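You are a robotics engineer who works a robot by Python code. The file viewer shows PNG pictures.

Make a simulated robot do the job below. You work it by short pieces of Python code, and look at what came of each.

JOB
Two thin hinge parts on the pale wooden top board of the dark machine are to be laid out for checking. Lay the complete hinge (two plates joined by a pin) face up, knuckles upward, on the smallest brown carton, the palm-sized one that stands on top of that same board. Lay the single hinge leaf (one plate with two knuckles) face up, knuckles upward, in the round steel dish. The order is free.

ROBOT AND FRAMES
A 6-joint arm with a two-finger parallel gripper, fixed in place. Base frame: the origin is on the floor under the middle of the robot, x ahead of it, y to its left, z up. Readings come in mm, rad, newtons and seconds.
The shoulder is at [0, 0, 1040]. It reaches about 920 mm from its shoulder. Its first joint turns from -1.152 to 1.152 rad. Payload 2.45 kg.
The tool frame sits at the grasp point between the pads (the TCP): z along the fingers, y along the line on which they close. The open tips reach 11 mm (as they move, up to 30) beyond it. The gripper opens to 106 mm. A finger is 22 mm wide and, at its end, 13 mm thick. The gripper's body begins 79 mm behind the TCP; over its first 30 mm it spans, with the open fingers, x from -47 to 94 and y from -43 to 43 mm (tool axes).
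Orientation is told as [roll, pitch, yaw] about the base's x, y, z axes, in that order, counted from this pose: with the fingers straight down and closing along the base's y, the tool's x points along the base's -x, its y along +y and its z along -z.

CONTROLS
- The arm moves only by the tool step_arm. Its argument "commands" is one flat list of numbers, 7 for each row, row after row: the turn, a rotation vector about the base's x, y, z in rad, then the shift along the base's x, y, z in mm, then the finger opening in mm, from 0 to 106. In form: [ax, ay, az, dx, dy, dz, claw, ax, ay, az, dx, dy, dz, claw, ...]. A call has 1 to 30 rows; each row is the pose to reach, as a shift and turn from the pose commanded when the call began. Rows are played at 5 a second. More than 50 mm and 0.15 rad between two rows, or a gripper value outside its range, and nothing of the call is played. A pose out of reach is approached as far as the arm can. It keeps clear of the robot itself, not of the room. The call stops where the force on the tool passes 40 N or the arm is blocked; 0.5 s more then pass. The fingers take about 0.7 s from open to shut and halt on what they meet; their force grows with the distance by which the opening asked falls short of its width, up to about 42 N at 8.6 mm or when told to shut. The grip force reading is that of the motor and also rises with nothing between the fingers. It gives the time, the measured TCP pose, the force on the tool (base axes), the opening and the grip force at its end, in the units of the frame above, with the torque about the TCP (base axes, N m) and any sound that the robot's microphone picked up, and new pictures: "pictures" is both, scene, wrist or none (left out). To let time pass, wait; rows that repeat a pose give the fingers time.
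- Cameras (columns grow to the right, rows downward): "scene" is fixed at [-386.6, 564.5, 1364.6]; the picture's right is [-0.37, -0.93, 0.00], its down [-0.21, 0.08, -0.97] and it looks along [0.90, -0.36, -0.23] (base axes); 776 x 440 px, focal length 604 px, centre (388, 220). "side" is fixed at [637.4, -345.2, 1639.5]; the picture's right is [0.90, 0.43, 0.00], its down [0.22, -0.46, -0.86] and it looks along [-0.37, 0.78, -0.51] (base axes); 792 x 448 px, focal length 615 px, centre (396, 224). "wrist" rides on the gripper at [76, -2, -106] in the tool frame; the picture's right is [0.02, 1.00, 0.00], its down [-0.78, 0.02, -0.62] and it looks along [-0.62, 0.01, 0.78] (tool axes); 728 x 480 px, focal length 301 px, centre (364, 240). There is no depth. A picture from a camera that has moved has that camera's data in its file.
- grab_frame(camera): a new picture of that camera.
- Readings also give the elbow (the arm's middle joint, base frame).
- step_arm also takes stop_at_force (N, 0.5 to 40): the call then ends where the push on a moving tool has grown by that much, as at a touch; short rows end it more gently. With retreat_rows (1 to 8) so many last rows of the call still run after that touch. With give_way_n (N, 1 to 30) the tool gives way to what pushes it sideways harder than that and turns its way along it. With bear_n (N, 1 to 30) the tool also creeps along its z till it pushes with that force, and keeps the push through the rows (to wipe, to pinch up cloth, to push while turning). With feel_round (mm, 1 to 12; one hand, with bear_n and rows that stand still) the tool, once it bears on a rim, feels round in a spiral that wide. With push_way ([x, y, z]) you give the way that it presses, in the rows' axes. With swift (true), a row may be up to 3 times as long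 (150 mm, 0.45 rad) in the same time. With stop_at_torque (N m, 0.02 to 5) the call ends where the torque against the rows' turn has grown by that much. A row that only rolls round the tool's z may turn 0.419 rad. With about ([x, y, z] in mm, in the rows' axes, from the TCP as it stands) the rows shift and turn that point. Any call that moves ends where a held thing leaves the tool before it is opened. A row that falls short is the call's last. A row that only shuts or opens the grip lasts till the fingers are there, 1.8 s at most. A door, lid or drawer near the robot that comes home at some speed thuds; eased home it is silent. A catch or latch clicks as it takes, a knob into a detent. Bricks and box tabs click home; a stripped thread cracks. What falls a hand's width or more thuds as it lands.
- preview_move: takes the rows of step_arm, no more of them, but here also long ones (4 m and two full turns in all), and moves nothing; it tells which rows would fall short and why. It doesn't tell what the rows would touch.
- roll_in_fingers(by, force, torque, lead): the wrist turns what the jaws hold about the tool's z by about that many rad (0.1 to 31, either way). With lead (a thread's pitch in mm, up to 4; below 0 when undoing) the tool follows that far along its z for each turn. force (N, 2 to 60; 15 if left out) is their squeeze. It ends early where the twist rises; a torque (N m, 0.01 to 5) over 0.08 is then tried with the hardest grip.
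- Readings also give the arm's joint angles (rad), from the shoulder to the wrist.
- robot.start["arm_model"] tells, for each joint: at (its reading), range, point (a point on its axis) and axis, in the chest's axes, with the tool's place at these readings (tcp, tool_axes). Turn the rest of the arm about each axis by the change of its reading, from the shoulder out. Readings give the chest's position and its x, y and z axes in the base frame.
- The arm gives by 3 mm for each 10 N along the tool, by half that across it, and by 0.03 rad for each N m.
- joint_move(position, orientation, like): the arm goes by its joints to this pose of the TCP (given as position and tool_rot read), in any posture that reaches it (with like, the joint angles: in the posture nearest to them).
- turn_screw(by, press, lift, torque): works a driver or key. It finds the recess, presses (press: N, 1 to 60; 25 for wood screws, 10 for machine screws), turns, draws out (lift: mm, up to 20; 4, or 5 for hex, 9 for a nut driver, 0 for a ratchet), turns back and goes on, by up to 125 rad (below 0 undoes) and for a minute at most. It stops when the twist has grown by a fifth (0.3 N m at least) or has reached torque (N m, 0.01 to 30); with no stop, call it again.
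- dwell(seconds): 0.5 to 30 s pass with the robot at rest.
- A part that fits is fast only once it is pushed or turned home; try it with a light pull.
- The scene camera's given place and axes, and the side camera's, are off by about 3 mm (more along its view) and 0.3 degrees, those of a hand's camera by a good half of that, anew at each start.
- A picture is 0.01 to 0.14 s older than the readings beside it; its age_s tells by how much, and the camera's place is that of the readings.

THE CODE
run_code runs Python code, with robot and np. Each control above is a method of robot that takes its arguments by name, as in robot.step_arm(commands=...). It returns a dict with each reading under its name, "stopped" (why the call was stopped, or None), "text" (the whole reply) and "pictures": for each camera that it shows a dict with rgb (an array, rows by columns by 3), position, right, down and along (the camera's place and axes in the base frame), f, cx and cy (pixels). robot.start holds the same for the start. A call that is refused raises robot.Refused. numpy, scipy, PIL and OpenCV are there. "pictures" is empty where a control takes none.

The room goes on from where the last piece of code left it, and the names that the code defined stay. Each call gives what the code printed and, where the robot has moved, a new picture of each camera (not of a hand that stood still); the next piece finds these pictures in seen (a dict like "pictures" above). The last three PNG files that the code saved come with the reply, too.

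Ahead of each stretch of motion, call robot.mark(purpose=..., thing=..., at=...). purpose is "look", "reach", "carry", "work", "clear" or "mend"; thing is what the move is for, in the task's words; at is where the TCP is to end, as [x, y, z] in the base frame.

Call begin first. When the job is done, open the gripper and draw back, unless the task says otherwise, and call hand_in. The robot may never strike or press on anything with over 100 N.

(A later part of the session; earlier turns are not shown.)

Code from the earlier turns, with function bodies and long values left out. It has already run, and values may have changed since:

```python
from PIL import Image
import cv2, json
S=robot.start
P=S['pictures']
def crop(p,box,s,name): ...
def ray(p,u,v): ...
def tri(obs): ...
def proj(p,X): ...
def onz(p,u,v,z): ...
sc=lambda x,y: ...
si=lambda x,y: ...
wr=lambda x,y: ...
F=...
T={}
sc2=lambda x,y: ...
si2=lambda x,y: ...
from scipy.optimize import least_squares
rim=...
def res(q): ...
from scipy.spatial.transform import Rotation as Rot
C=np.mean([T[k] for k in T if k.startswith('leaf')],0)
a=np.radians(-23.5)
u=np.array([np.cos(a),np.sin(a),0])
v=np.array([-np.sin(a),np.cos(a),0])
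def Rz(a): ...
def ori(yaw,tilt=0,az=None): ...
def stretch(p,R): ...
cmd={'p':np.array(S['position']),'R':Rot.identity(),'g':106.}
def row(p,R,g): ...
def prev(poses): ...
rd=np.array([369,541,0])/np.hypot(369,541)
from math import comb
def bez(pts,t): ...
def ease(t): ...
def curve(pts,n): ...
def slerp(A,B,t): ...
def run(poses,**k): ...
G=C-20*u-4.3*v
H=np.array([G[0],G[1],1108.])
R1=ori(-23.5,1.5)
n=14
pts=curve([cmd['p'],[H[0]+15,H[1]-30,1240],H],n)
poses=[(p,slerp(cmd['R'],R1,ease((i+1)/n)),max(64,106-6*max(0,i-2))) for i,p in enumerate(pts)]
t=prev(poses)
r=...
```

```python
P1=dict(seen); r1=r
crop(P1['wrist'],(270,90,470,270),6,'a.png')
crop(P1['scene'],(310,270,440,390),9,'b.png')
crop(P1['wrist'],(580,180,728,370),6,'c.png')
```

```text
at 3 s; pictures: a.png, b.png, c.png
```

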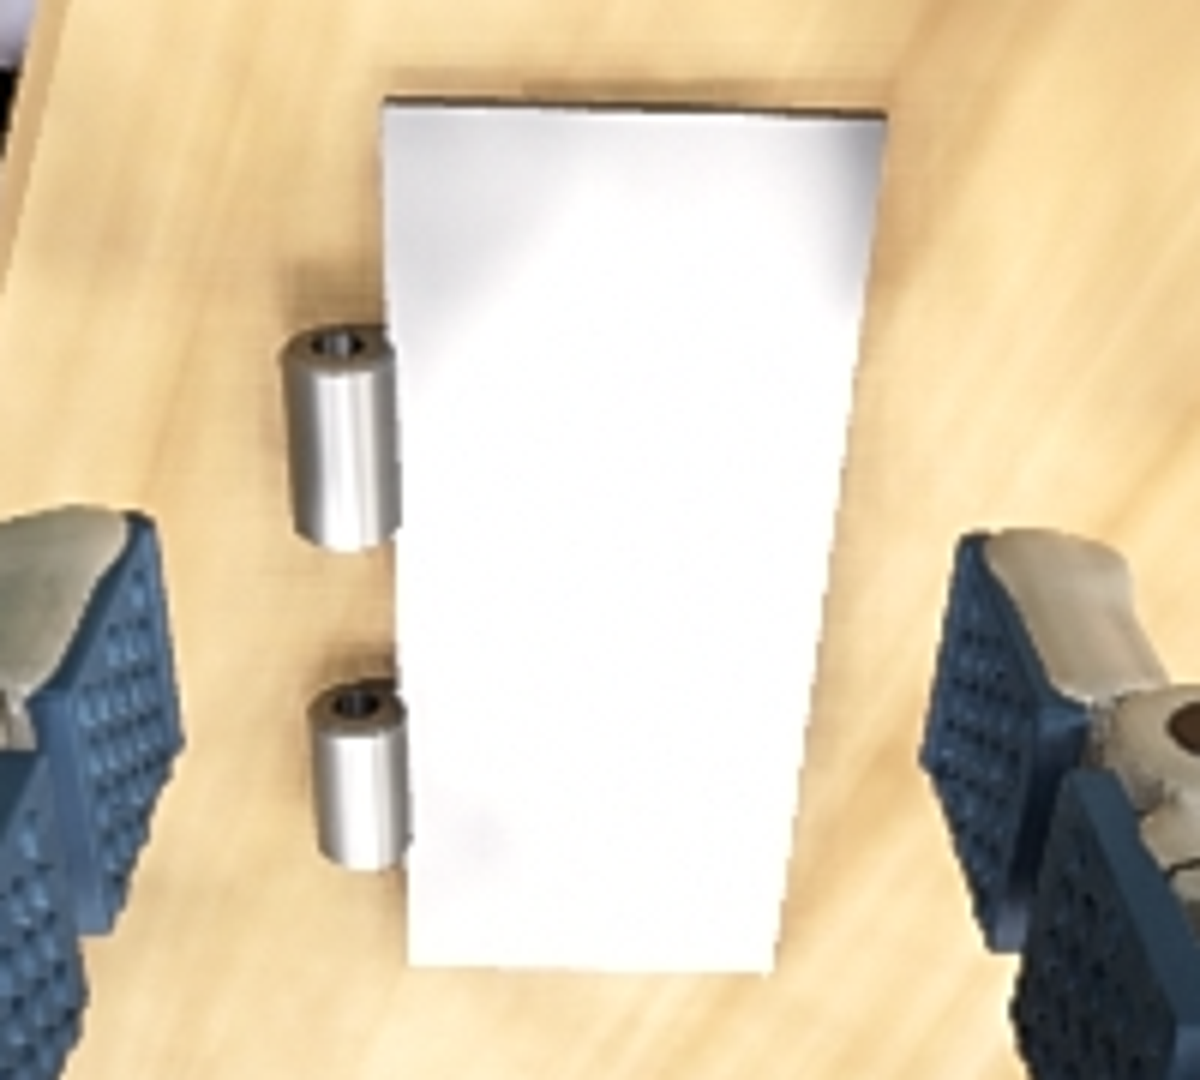

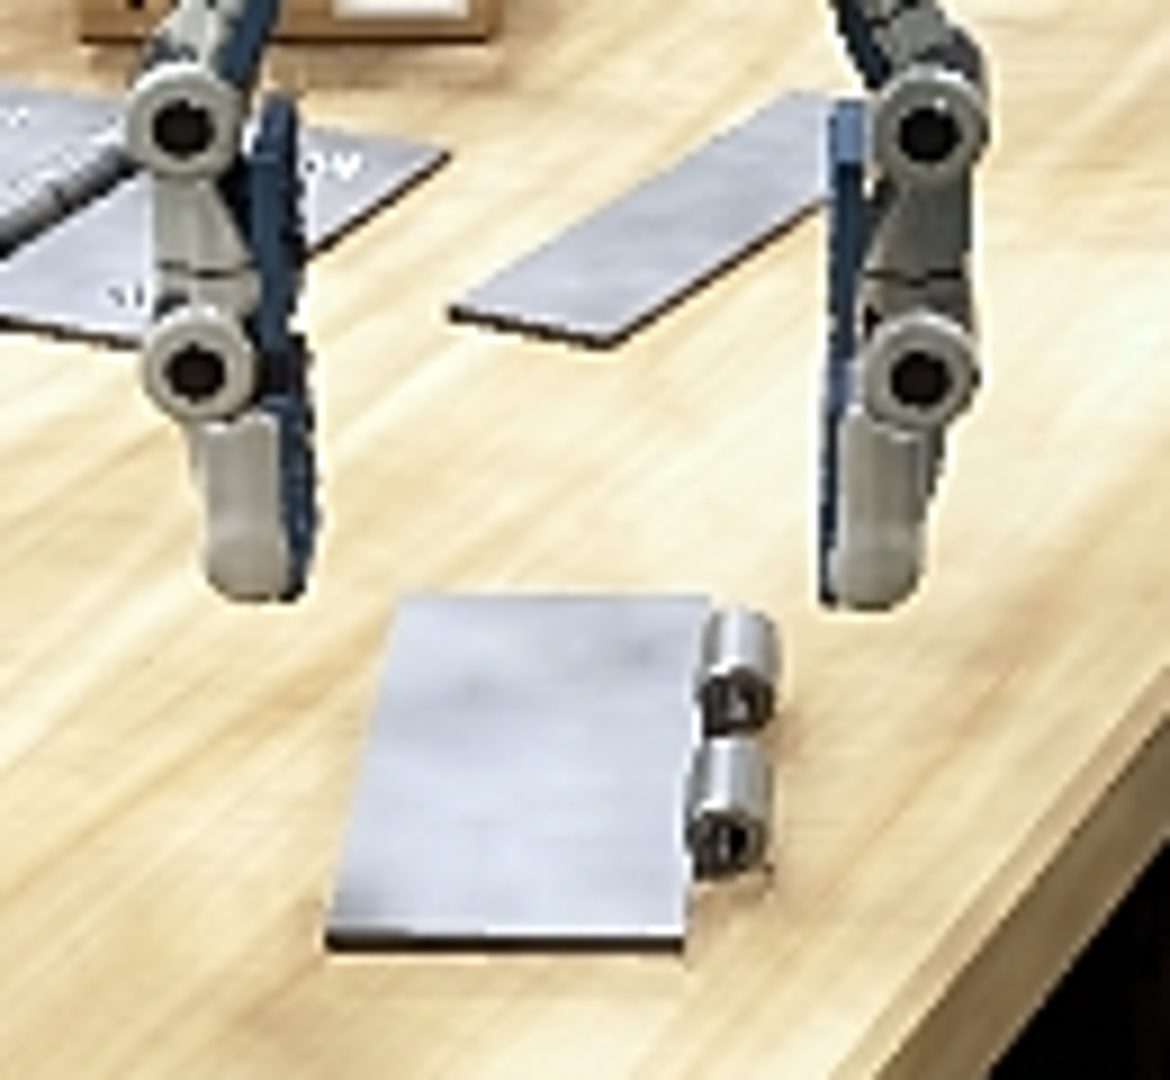

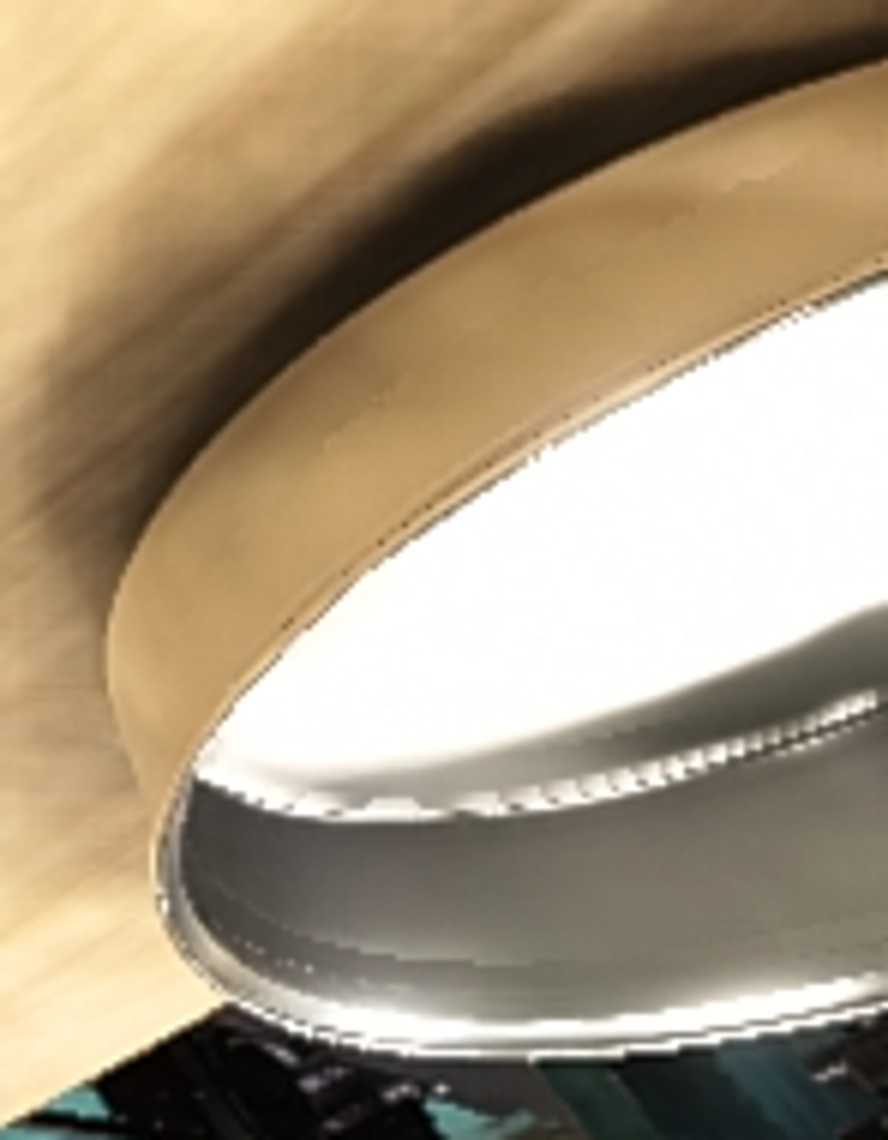

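```python
w1=lambda x,y:(P1['wrist'],270+x/6,90+y/6)
s1=lambda x,y:(P1['scene'],310+x/9,270+y/9)
def hand(X,r): return Rot.from_euler('xyz',r['tool_rot']).inv().apply(np.array(X)-r['position'])
for k,o in {'leaf kn near':w1(384,107),'leaf free near':w1(887,122),'leaf free far':w1(772,973),'leaf kn far':w1(410,964)}.items():
    X,e=tri(F[k]+[o]);Y=onz(*o,1049.5);print(k,X,e,Y,hand(Y,r1))
for o in [w1(280,362),w1(294,525),w1(338,346),w1(357,706),w1(307,716)]:
    print(hand(onz(*o,1052),r1))
for o in [[w1(152,517),s1(826,606)],[w1(960,540),s1(299,601)]]:
    X,e=tri(o);print('tip',hand(X,r1),e)
def ony(o,r,y):
    p,d=ray(*o);p=hand(p,r);d=Rot.from_euler('xyz',r['tool_rot']).inv().apply(d);return p+d*(y-p[1])/d[1]
for o,y in [(w1(152,517),-31.75),(w1(186,745),-31.75),(w1(960,540),31.75),(w1(920,762),31.75)]: print(ony(o,r1,y))
wd=lambda x,y:(P1['wrist'],580+x/6,180+y/6)
rim+= [wd(152,880),wd(300,1035),wd(550,1062),wd(880,1012),wd(300,615),wd(560,415),wd(880,250)]
q=least_squares(res,[370,540,1085,80]);print(q.x,q.fun)
rim0=rim
rim=[si2(85,192),si2(225,137),si2(366,205),si2(130,152),si2(320,160),wd(200,775),wd(400,820),wd(650,785),wd(875,705),sc2(235,460),sc2(330,417),sc2(470,398),sc2(600,415)]
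q=least_squares(res,[370,540,1050,60]);print(q.x,q.fun)
```

```text
leaf kn near [ 179.6  342.4 1048.9] [1.1, 0.6, 0.8] [ 179.1  343.4 1049.5] [-32.2 -17.2 -57.5]
leaf free near [ 196.4  382.6 1049.4] [0.6, 0.2, 0.4] [ 196.6  382.9 1049.5] [-31.9  26.1 -57.5]
leaf free far [ 288.8  342.6 1049. ] [1.2, 1.3, 0.2, 0.8] [ 287.4  343.1 1049.5] [ 67.2  25.7 -60.4]
leaf kn far [ 270.7  302.2 1049.3] [0.9, 0.8, 0.5, 1.0] [ 269.5  303.  1049.5] [ 66.7 -18.2 -60.4]
[-10.2 -27.5 -55.6]
[  6.6 -27.5 -56.1]
[-11.8 -22.  -55.6]
[ 27.8 -22.4 -56.8]
[ 29.2 -27.8 -56.8]
tip [ -9.6 -34.7 -24.4] [1.0, 1.0]
tip [ -9.3  30.1 -24.4] [0.1, 0.1]
[-14.1 -31.8 -16. ]
[  6.9 -31.8 -17.4]
[ -6.3  31.8 -30.3]
[ 16.2  31.8 -30.8]
[ 368.5  540.1 1088.4   76. ] [-2.  -1.6  0.5 -0.8 -3.9 -1.6 -4.   1.4  2.3 -1.   0.5  2.6  0.3  0.1
  0.7 -0.4  1.6  2.6  2.6]
[ 369.6  540.7 1058.6   64. ] [-2.1  2.1  0.6 -0.4  2.9 -0.5 -0.1 -0.9 -3.1 -1.9  0.4  0.1  2.9]
at 3 s; pictures: none, as the robot has not moved
```

```python
G1=H+1.5*v-0.7*u
zs=[1104,1099,1094,1089,1084,1080,1077,1075,1074,1073,1072,1071,1070,1069,1068]
poses=[(np.r_[(H+(G1-H)*min(1,(i+1)/4))[:2],z],R1,64) for i,z in enumerate(zs)]
robot.mark(purpose='reach',thing='single hinge leaf',at=[float(G1[0]),float(G1[1]),1072.])
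r=run(poses,stop_at_force=3)
```

```text
clock: 6.6
position: [213.7, 347.8, 1071.2]
tool_rot: [0.0, -0.03, -0.409]
ft_force: [0.0, -0.3, 0.4]
wrist_torque: [0.0, -0.01, 0.02]
finger_gap: 63.5
grip_force: 0.0
joint angles: [-1.037, 0.075, 0.0, 1.758, -0.03, 1.567, 1.443]
elbow: [12.7, 21.1, 1352.2]
joints allow a turn about the tool's z of: [1.571, -4.363]
chest position: [0.0, 0.2, 1041.0]
chest axes: [[1.0, 0.0, 0.0], [0.0, 1.0, 0.0], [0.0, 0.0, 1.0]]
stopped in row 14: the force on the tool changed by as much as was asked; the commanded pose now lies on the row's line, as far along as the tool got
at 7 s; pictures: scene, wrist, side
```

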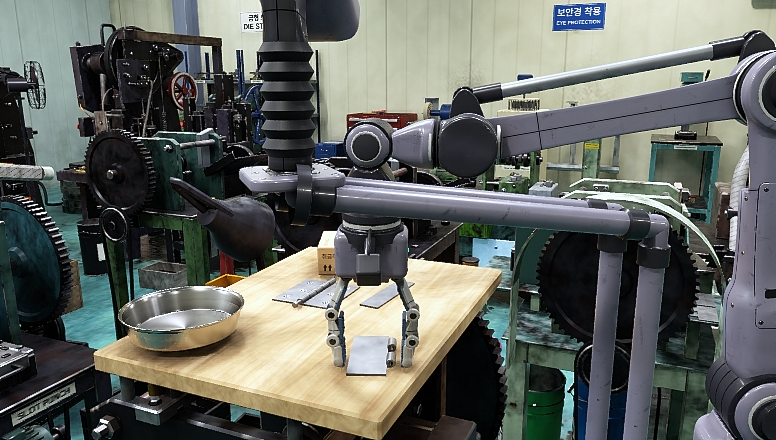

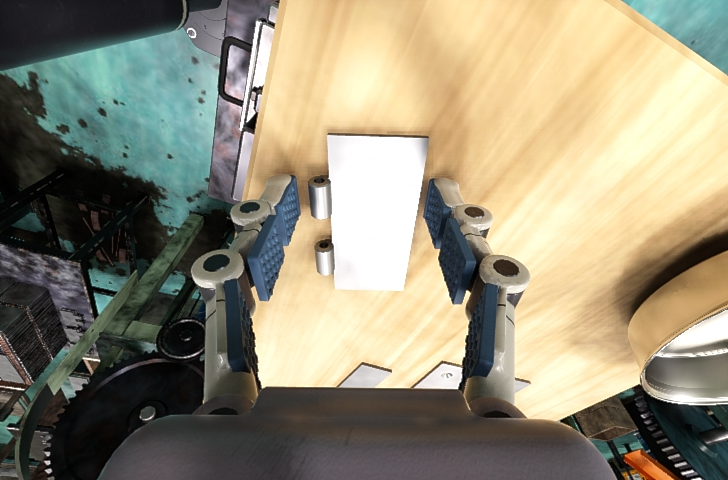

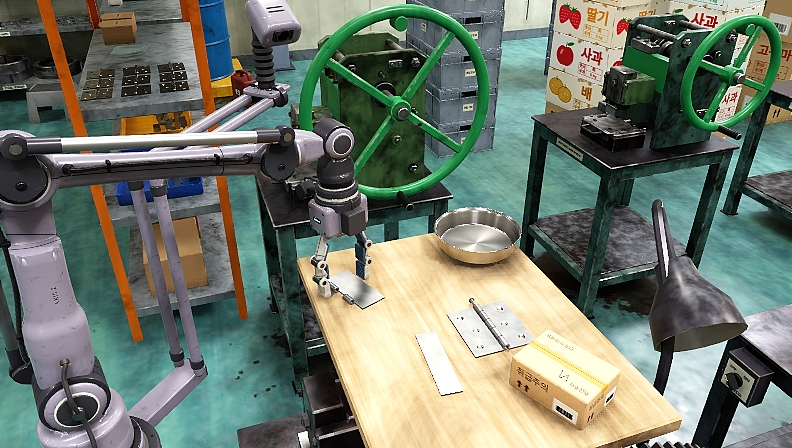

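```python
P2=dict(seen); r2=r
cmd['R']=R1; cmd['p']=np.r_[G1[:2],r['position'][2]]
p0=cmd['p'].copy(); Z=np.array([0,0,1.])
robot.mark(purpose='reach',thing='single hinge leaf',at=[float(x) for x in p0+1.6*Z])
r=run([(p0+0.8*Z,R1,60),(p0+1.4*Z,R1,56),(p0+1.6*Z,R1,52),(p0+1.6*Z,R1,47.5)])
crop(robot.grab_frame(camera='wrist')['pictures']['wrist'],(270,120,470,300),6,'a.png')
```

```text
clock: 7.8
position: [214.3, 346.4, 1073.7]
tool_rot: [0.0, -0.028, -0.407]
ft_force: [-0.6, 0.4, -0.3]
wrist_torque: [-0.05, -0.01, -0.02]
finger_gap: 53.8
grip_force: 27.6
joint angles: [-1.033, 0.077, 0.0, 1.751, -0.028, 1.567, 1.442]
elbow: [10.5, 19.0, 1349.0]
joints allow a turn about the tool's z of: [1.571, -4.363]
chest position: [0.0, 0.2, 1041.0]
chest axes: [[1.0, 0.0, 0.0], [0.0, 1.0, 0.0], [0.0, 0.0, 1.0]]
at 8 s; pictures: scene, wrist, side, a.png
```

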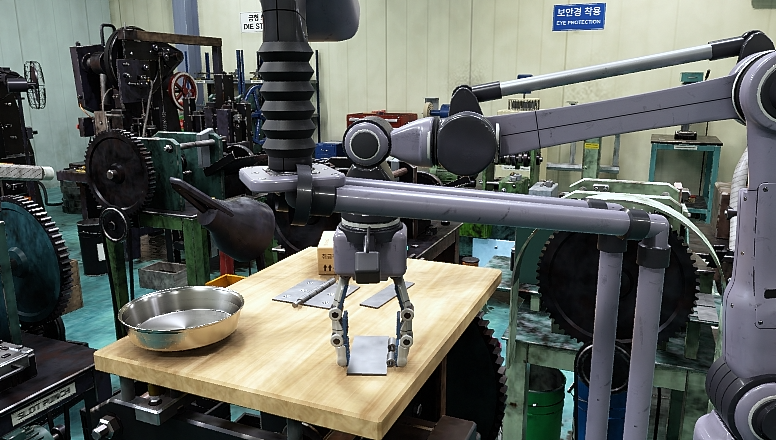

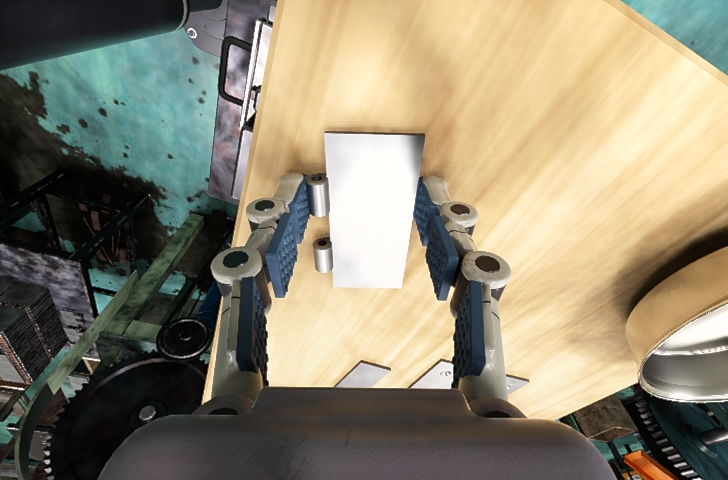

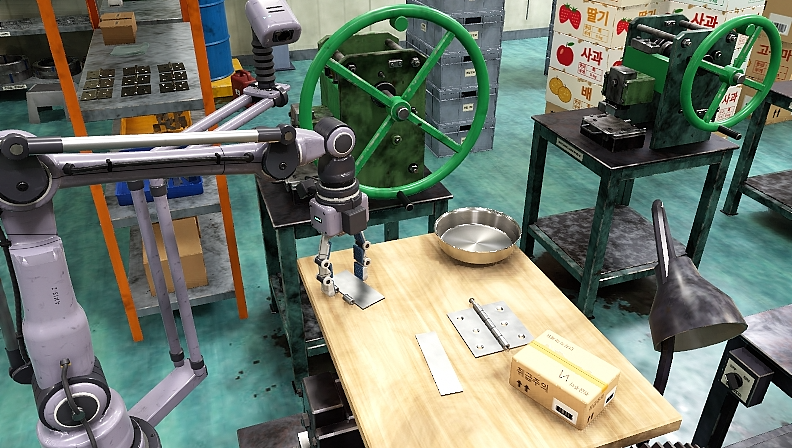

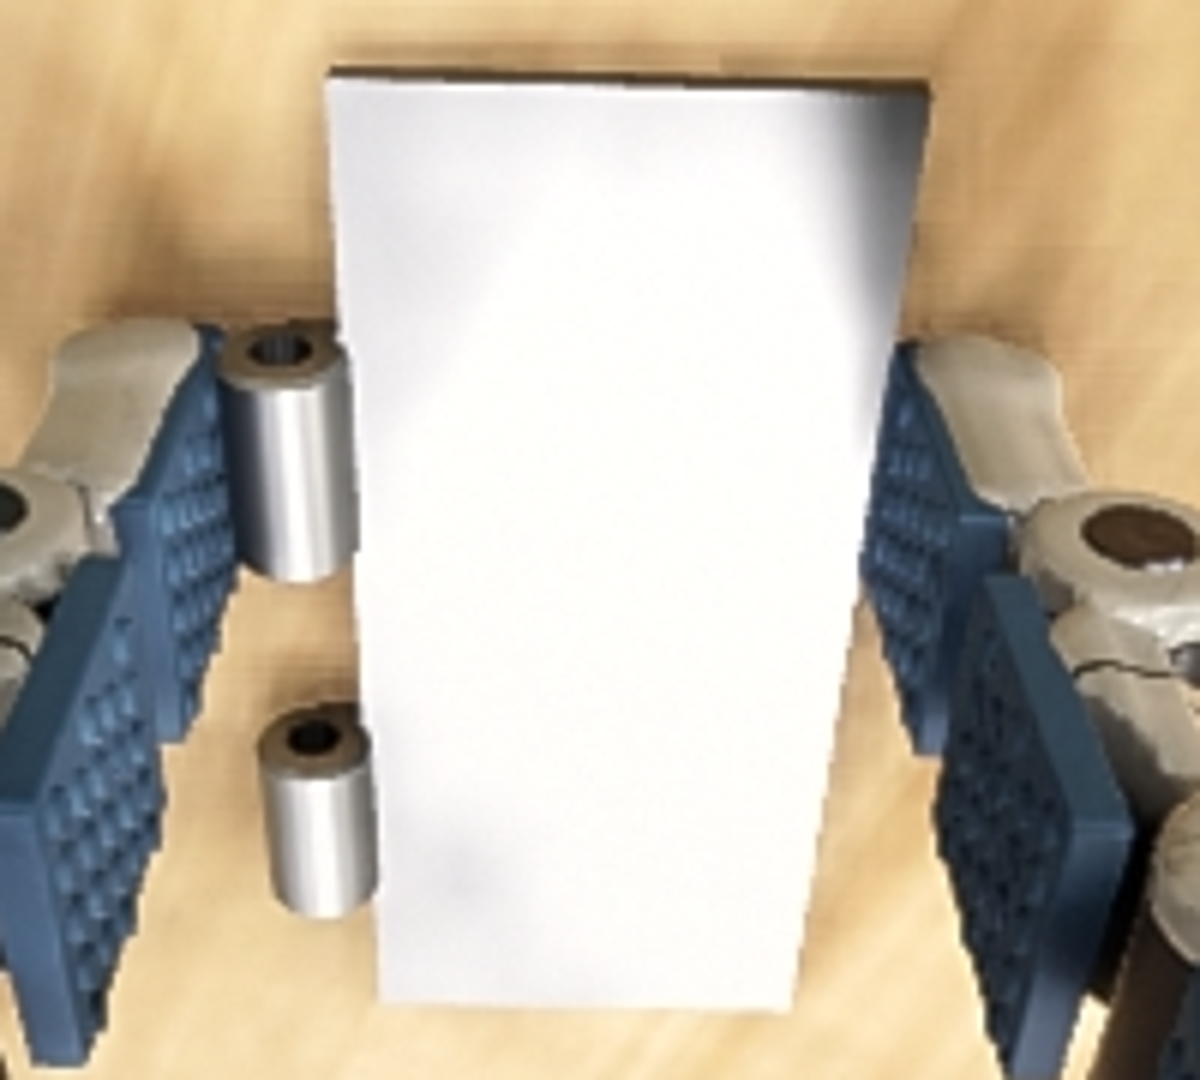

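```python
P3=dict(seen); r3=r
D=np.array([369.3,540.3,0]); rd=D/np.linalg.norm(D)
robot.mark(purpose='carry',thing='single hinge leaf',at=[float(x) for x in D-19*rd+1085*Z])
p0=cmd['p'].copy()
r=run([(p,R1,47.5) for p in curve([p0,p0+15*Z,p0+28*Z+5*rd],4)])
crop(robot.grab_frame(camera='wrist')['pictures']['wrist'],(270,120,470,300),6,'a.png')
crop(robot.grab_frame(camera='scene')['pictures']['scene'],(310,270,440,390),8,'b.png')
```

```text
clock: 9.0
position: [215.5, 352.8, 1101.7]
tool_rot: [0.002, -0.026, -0.407]
ft_force: [0.2, 0.4, -1.1]
wrist_torque: [0.02, 0.0, -0.01]
finger_gap: 53.8
grip_force: 27.6
joint angles: [-1.035, 0.082, 0.0, 1.653, -0.026, 1.567, 1.442]
elbow: [14.4, 20.4, 1352.9]
joints allow a turn about the tool's z of: [1.571, -4.363]
chest position: [0.0, 0.2, 1041.0]
chest axes: [[1.0, 0.0, 0.0], [0.0, 1.0, 0.0], [0.0, 0.0, 1.0]]
at 9 s; pictures: scene, wrist, side, a.png, b.png
```

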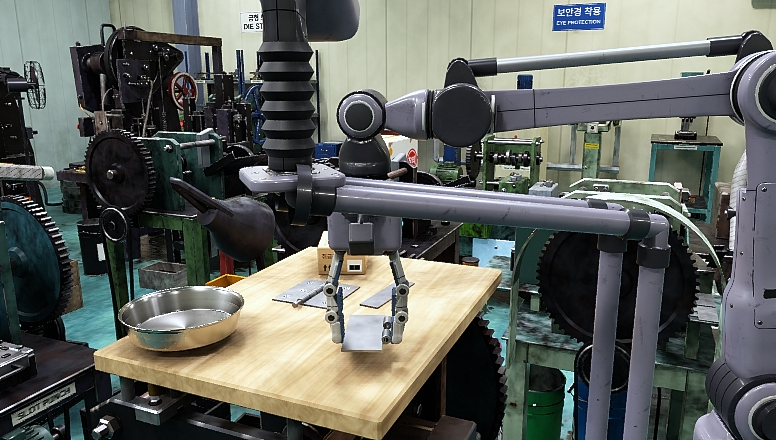

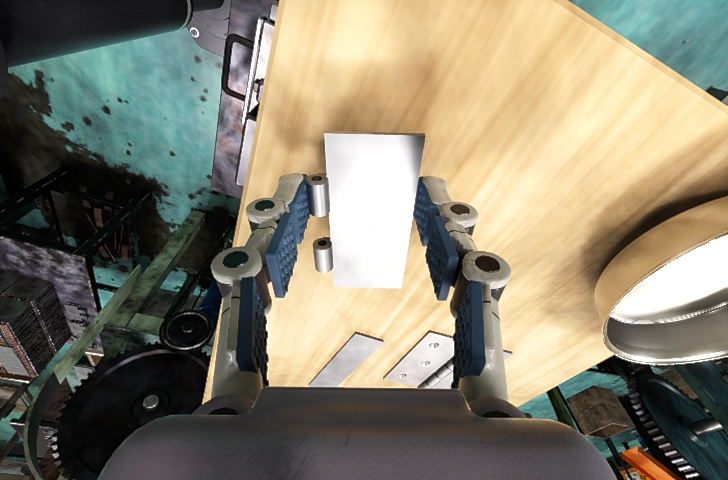

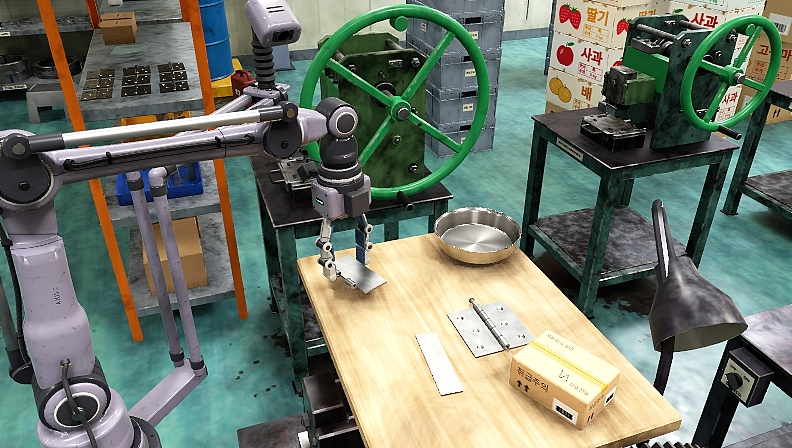

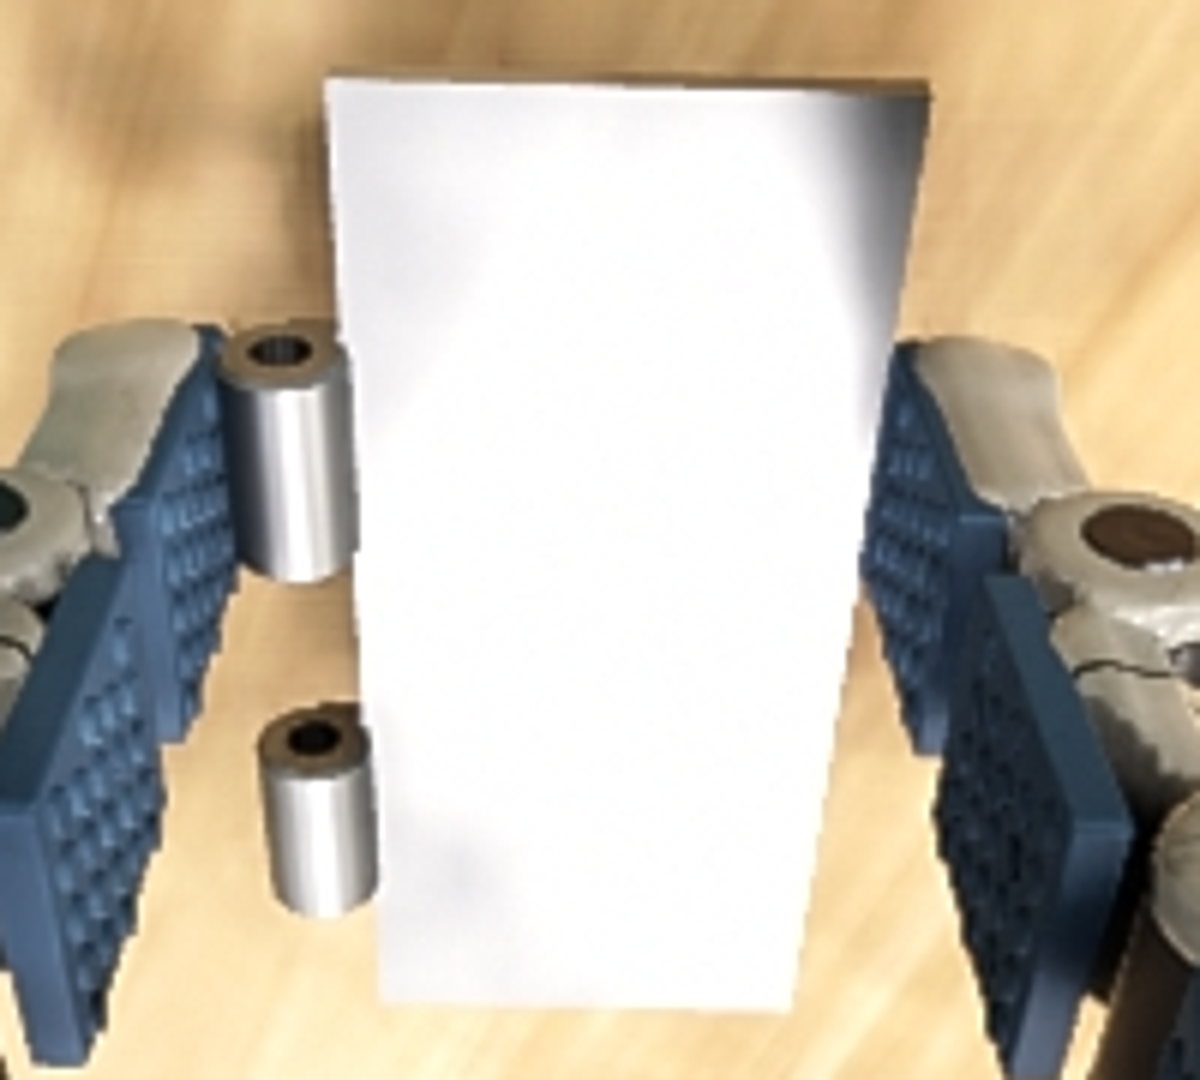

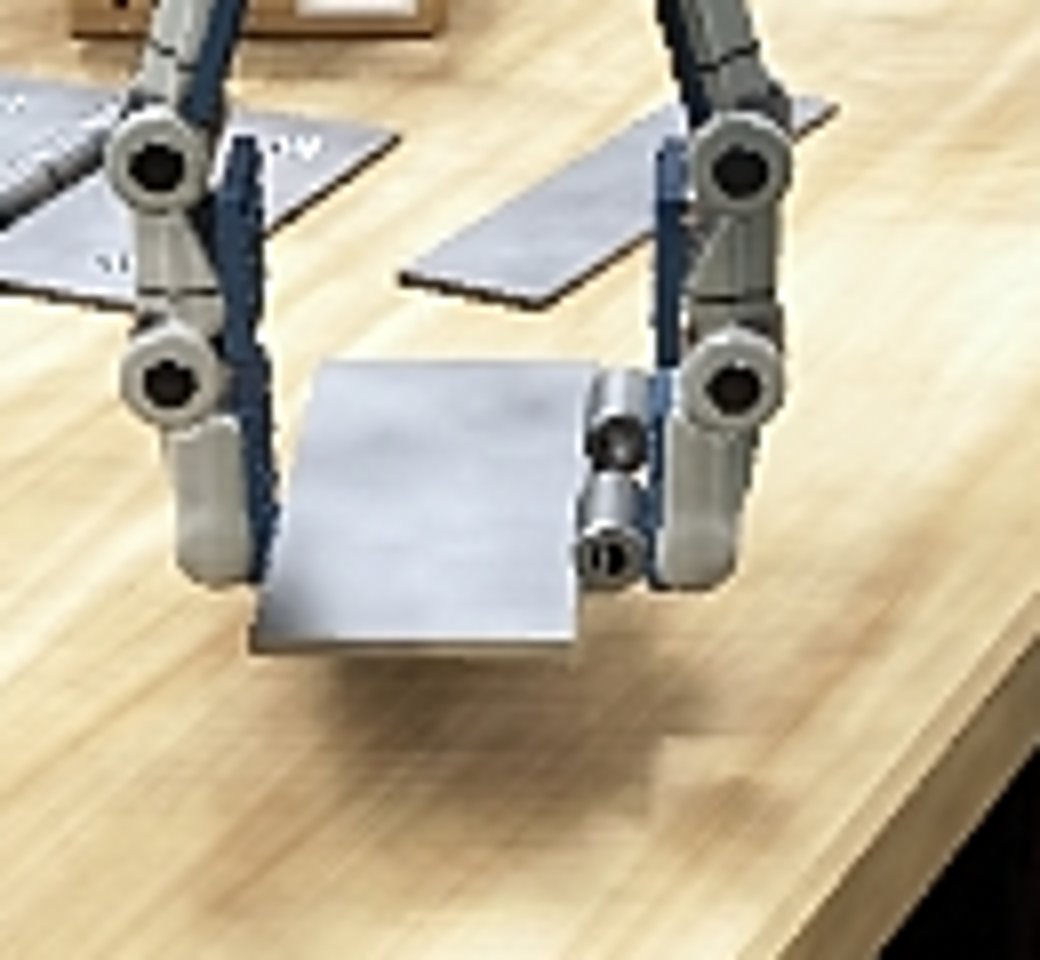

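```python
lf=np.array([-rd[1],rd[0],0]); yawD=np.degrees(np.arctan2(rd[1],rd[0]))
E=np.array([0,0,-26.7])
tip0=cmd['p']+cmd['R'].apply(E); tipD=D-20.5*rd-4*lf
n=14
tips=curve([tip0,tip0+50*rd+45*Z,tipD-50*rd+1124*Z,tipD-1*rd+1097*Z],n)
leafpts=np.array([[x,y,0] for x in np.linspace(-30,70,21) for y in (-40,-27,0,27,40)])
poses=[]
for i,tp in enumerate(tips):
    t=(i+1)/n; k=0.6*ease(t)+0.4*t
    R=ori(-23.5+(yawD+23.5)*k,1.5+7*ease(t)); p=tp-R.apply(E); poses.append((p,R,47.5))
    L=tp+(R*ori(0,-1.5)).apply(leafpts); rr=np.linalg.norm(L[:,:2]-D[:2],axis=1); m=(rr>68)&(rr<84)
    print(p,round(stretch(p,R)),round(L[m,2].min()-1088.5,1) if m.any() else None)
t=prev(poses);print(t)
if t.startswith('every'):
    r=run(poses)
```

```text
[ 218.1  353.6 1102.7] 426 None
[ 221.9  359.1 1107.9] 434 None
[ 228.9  368.3 1115.2] 446 None
[ 239.2  381.1 1123. ] 462 None
[ 252.5  396.7 1130. ] 480 None
[ 268.   414.4 1135.4] 499 23.6
[ 284.7  433.1 1138.9] 517 25.9
[ 301.7  451.8 1140.1] 534 26.2
[ 317.9  469.7 1139.3] 549 23.8
[ 332.2  485.7 1136.6] 562 19.6
[ 343.7  499.1 1132.6] 571 14.4
[ 351.9  509.  1128.3] 578 9.9
[ 356.6  515.1 1124.8] 581 6.2
[ 358.2  517.  1123.4] 582 None
every row is in reach
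clock: 12.1
position: [357.6, 516.9, 1125.7]
tool_rot: [-0.002, -0.149, 0.972]
ft_force: [-0.1, -0.1, -0.4]
wrist_torque: [-0.01, 0.03, -0.01]
finger_gap: 53.8
grip_force: 27.1
joint angles: [-0.967, 0.791, 0.0, 1.257, 0.0, 1.422, -0.005]
elbow: [127.2, 183.2, 1259.9]
joints allow a turn about the tool's z of: [2.967, -2.967]
chest position: [0.0, 0.2, 1041.0]
chest axes: [[1.0, 0.0, 0.0], [0.0, 1.0, 0.0], [0.0, 0.0, 1.0]]
at 12 s; pictures: scene, wrist, side
```

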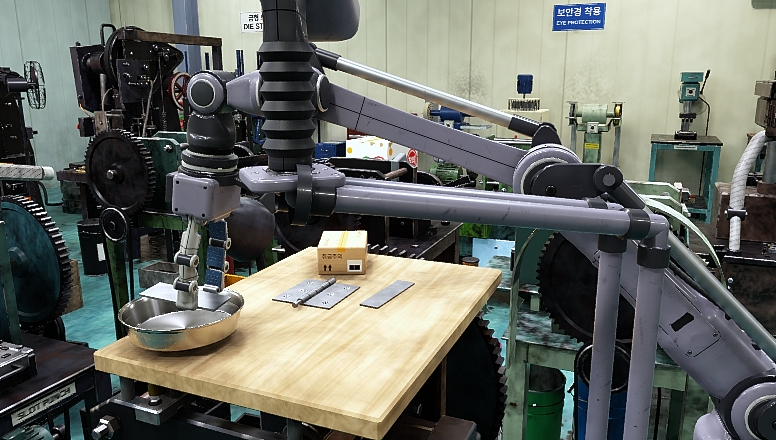

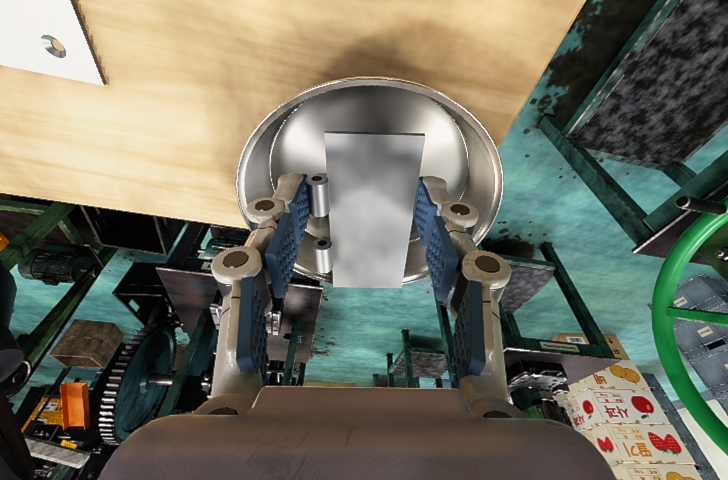

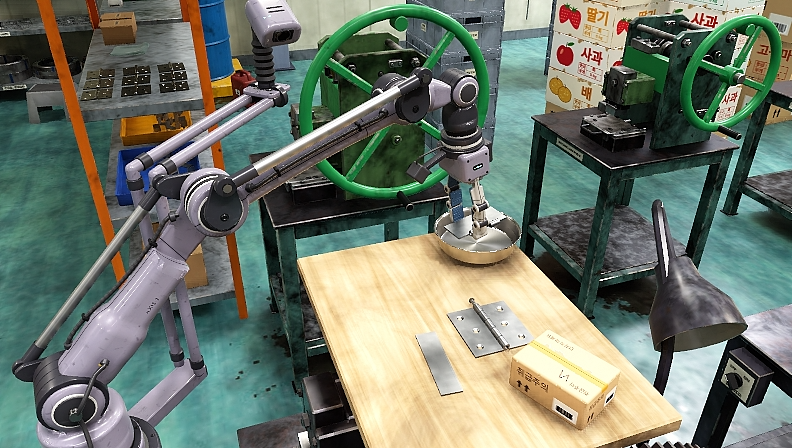

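```python
P4=dict(seen); r4=r
W=P4['wrist']
rim=rim0+[(W,236.5,180),(W,503,180),(W,370,77),(W,270,113),(W,470,114),(W,320,283)]
q=least_squares(res,[370,540,1085,80]);print(q.x,q.fun)
rim=[si2(85,192),si2(225,137),si2(366,205),si2(130,152),si2(320,160),wd(200,775),wd(400,820),wd(650,785),wd(875,705),sc2(235,460),sc2(330,417),sc2(470,398),sc2(600,415),(W,270,165),(W,469,168),(W,300,107),(W,440,107)]
q2=least_squares(res,[370,540,1050,60]);print(q2.x,q2.fun)
def overlay(p,box,s,curves,name):
    im=np.array(Image.fromarray(p['rgb']).crop(box).resize(((box[2]-box[0])*s,(box[3]-box[1])*s),Image.BICUBIC))
    for X,c in curves:
        for x in (proj(p,X)-box[:2])*s: cv2.circle(im,(int(x[0]),int(x[1])),2,c,-1)
    Image.fromarray(im).save(name)
circ=lambda q:np.array([[q[0]+q[3]*np.cos(t),q[1]+q[3]*np.sin(t),q[2]] for t in np.linspace(0,6.28,60)])
cs=[(circ(q.x),(255,0,0)),(circ(q2.x),(0,255,0))]
overlay(W,(220,60,520,300),4,cs,'a.png');overlay(P['scene'],(110,275,255,360),8,cs,'b.png');overlay(P['side'],(425,195,535,275),9,cs,'c.png')
# leaf corners in the hand
LH=np.array([hand(onz(P3['wrist'],270+x/6,120+y/6,1049.5),r3) for x,y in [(328,80),(930,96),(793,1010),(381,1001)]]);print(LH,LH.mean(0))
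```

```text
[ 369.4  540.9 1088.1   75.8] [-2.5 -0.5  1.  -0.9 -4.3 -1.1 -2.7  0.5  2.6 -0.9  1.4  2.1  1.   0.6
  1.  -0.3  2.5  3.4  3.4 -2.  -1.5 -1.3 -1.6 -1.9  2. ]
[ 369.5  541.  1059.1   63.2] [-1.5  1.8  1.1 -0.4  2.9  0.4  0.3 -0.9 -3.4 -1.9  0.1  0.   3.4 -0.8
  0.3 -1.  -0.4]
[[-31.5 -17.3 -23.3]
 [-31.3  25.7 -23.3]
 [ 67.5  26.3 -26.1]
 [ 67.1 -17.7 -26.1]] [ 18.    4.3 -24.7]
at 12 s; pictures: a.png, b.png, c.png
```

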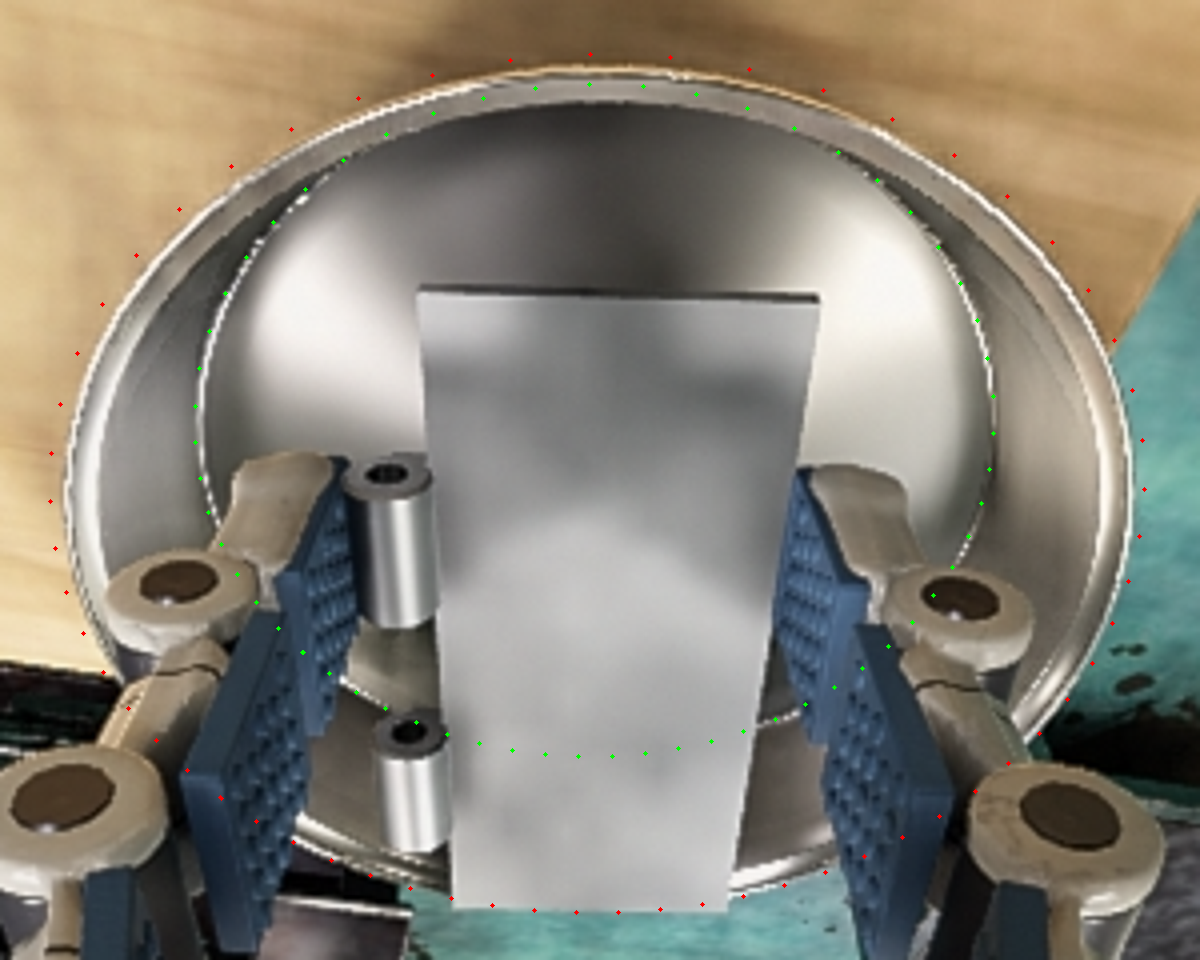

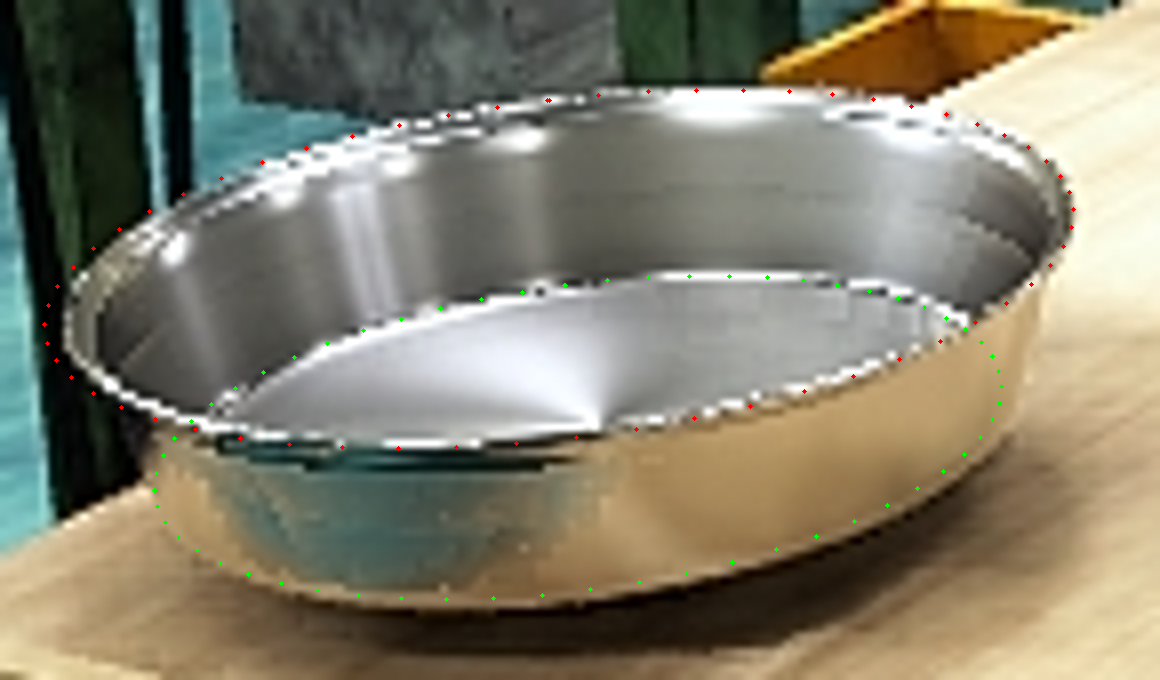

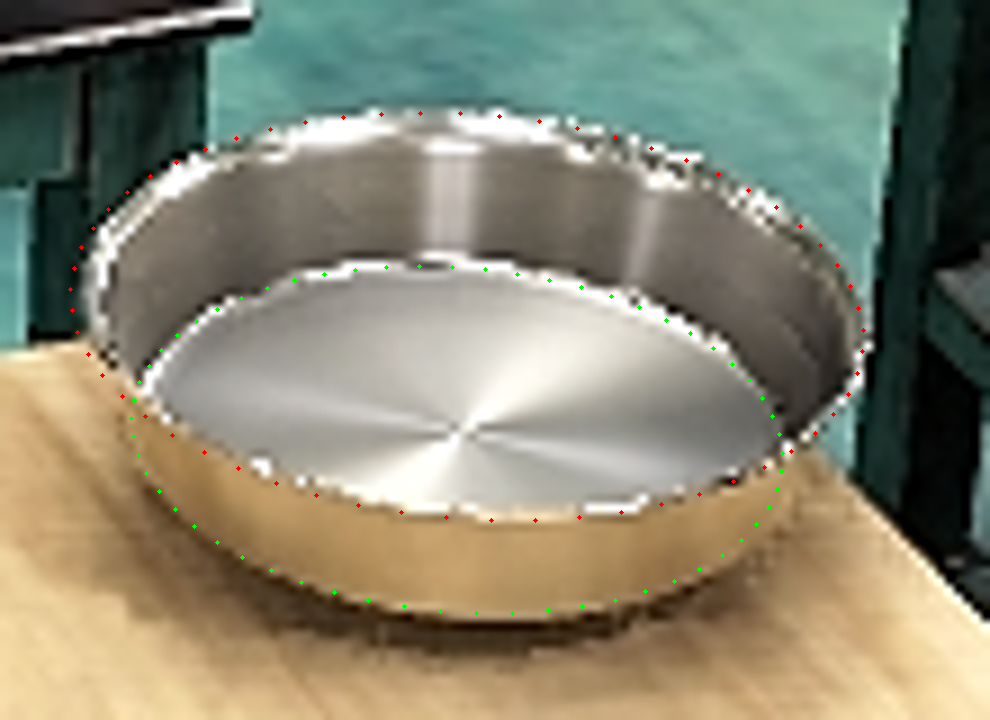

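```python
D=np.array([369.5,541.0,0]); tipD=D-19.5*rd-3.5*lf
poses=[]
for z,tl in [(1119,7.7),(1114,6.6),(1109,5.5),(1104,4.5),(1099,3.5),(1095,2.8),(1091.5,2.2),(1089,1.9),(1087.5,1.8)]+[(z,1.8) for z in np.arange(1086.3,1078,-1.2)]:
    R=ori(yawD,tl);p=tipD-R.apply(E);p[2]=z;poses.append((p,R,47.5))
print([round(stretch(p,R)) for p,R,g in poses])
t=prev(poses);print(t)
if t.startswith('every'):
    robot.mark(purpose='carry',thing='single hinge leaf',at=[float(p[0]),float(p[1]),1085.])
    r=run(poses,stop_at_force=3)
```

```text
[586, 588, 589, 591, 592, 593, 594, 594, 594, 593, 593, 592, 592, 591, 591, 590]
every row is in reach
clock: 15.0
position: [360.8, 522.6, 1087.1]
tool_rot: [0.001, -0.027, 0.971]
ft_force: [-0.2, 0.1, 0.1]
wrist_torque: [0.01, 0.07, -0.03]
finger_gap: 53.8
grip_force: 27.3
joint angles: [-0.967, 0.965, 0.0, 1.232, 0.0, 1.543, -0.003]
elbow: [145.7, 211.5, 1215.2]
joints allow a turn about the tool's z of: [2.967, -2.967]
chest position: [0.0, 0.2, 1041.0]
chest axes: [[1.0, 0.0, 0.0], [0.0, 1.0, 0.0], [0.0, 0.0, 1.0]]
stopped in row 12: the force on the tool changed by as much as was asked; the commanded pose now lies on the row's line, as far along as the tool got
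at 15 s; pictures: scene, wrist, side
```

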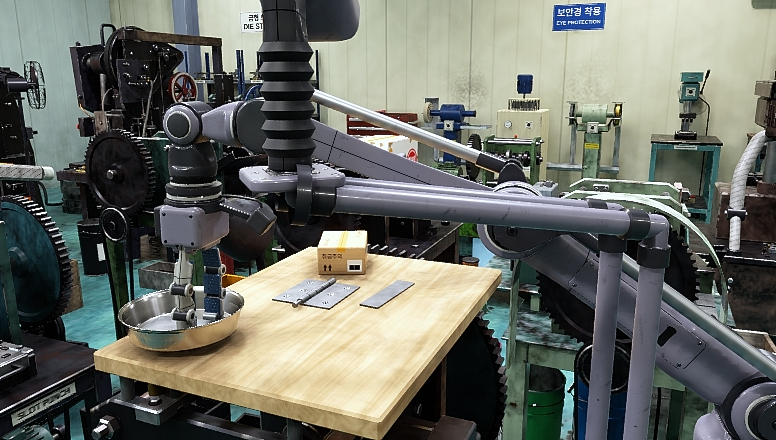

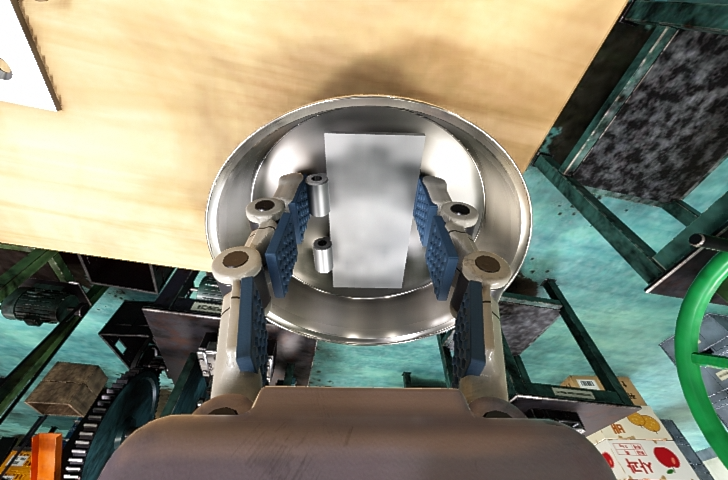

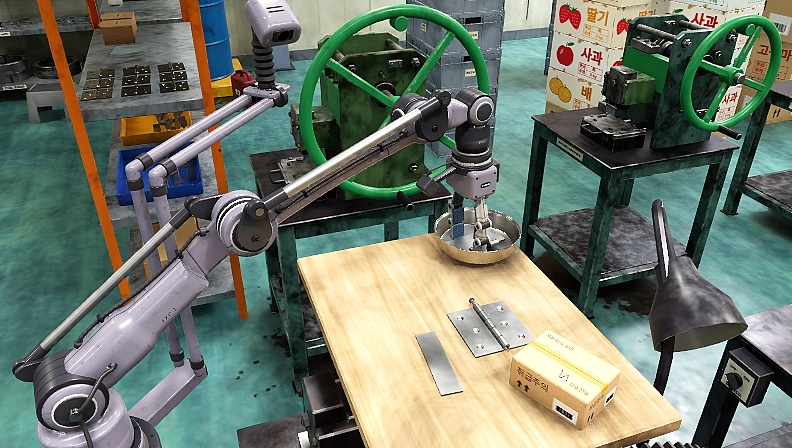

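```python
cmd['R']=ori(yawD,1.8); cmd['p']=np.r_[poses[-1][0][:2],r['position'][2]]
p0=cmd['p'].copy(); tip0=p0+cmd['R'].apply(E)
Hc=(T['h ln']+T['h rf'])/2; uh=np.array([np.cos(np.radians(-44.9)),np.sin(np.radians(-44.9)),0]); vh=np.array([-uh[1],uh[0],0])
R2=ori(-44.9,4); E2=np.array([0,0,-30.])
tipH=Hc-28*uh; G2=tipH-R2.apply(E2)+0.8*Z; H2=G2+26*Z
A=[(p0,cmd['R'],62)]
for dz,back,tl in [(6,0,2.8),(18,0,4.4),(32,2,5.8),(44,7,6.5),(50,14,6.5)]:
    R=ori(yawD,tl);A.append((tip0+dz*Z-back*rd-R.apply(E),R,62))
n=15;pa=A[-1][0];B=[]
for i,p in enumerate(curve([pa,pa-25*rd+22*Z,H2+50*Z,H2],n)):
    t=(i+1)/n;k=0.4*ease(t)+0.6*t
    B.append((p,ori(yawD+(-44.9-yawD)*k,6.5-2.5*t),max(24,62-5*max(0,i-3))))
print([round(stretch(p,R)) for p,R,g in A+B]);print(np.array([p for p,R,g in B]))
t=prev(A+B);print(t)
if t.startswith('every'):
    robot.mark(purpose='clear',thing='single hinge leaf',at=[float(x) for x in pa])
    r=run(A)
    if r['stopped'] is None:
        robot.mark(purpose='reach',thing='complete hinge',at=[float(x) for x in G2])
        r=run(B)
```

```text
[594, 592, 592, 592, 591, 588, 588, 587, 585, 582, 579, 576, 572, 569, 567, 564, 561, 557, 554, 552, 552]
[[ 351.   507.5 1138.3]
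 [ 350.5  502.3 1141.6]
 [ 352.5  493.3 1145.1]
 [ 357.6  481.2 1147.9]
 [ 365.3  467.1 1149.6]
 [ 374.9  451.6 1150.1]
 [ 385.7  435.4 1149.3]
 [ 397.2  419.2 1147. ]
 [ 408.6  403.7 1143.3]
 [ 419.2  389.9 1138. ]
 [ 428.1  378.4 1131.1]
 [ 434.6  370.3 1122.7]
 [ 437.9  366.1 1114.3]
 [ 438.8  365.1 1108.3]
 [ 438.9  365.  1106.2]]
every row is in reach
clock: 16.8
position: [352.5, 508.0, 1137.3]
tool_rot: [0.004, -0.114, 0.971]
ft_force: [1.7, 0.1, 0.4]
wrist_torque: [-0.03, 0.03, 0.01]
finger_gap: 62.1
grip_force: 0.1
joint angles: [-0.963, 0.796, 0.0, 1.206, 0.003, 1.456, -0.009]
elbow: [127.3, 183.6, 1258.2]
joints allow a turn about the tool's z of: [2.967, -2.967]
chest position: [0.0, 0.2, 1041.0]
chest axes: [[1.0, 0.0, 0.0], [0.0, 1.0, 0.0], [0.0, 0.0, 1.0]]
clock: 20.2
position: [438.5, 365.1, 1105.2]
tool_rot: [0.002, -0.07, -0.788]
ft_force: [0.1, 0.0, 0.3]
wrist_torque: [0.03, 0.02, -0.03]
finger_gap: 23.7
grip_force: 0.1
joint angles: [-0.723, 0.632, 0.0, 1.438, -0.07, 1.566, 1.51]
elbow: [137.0, 121.2, 1293.0]
joints allow a turn about the tool's z of: [1.396, -4.363]
chest position: [0.0, 0.2, 1041.0]
chest axes: [[1.0, 0.0, 0.0], [0.0, 1.0, 0.0], [0.0, 0.0, 1.0]]
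at 20 s; pictures: scene, wrist, side
```

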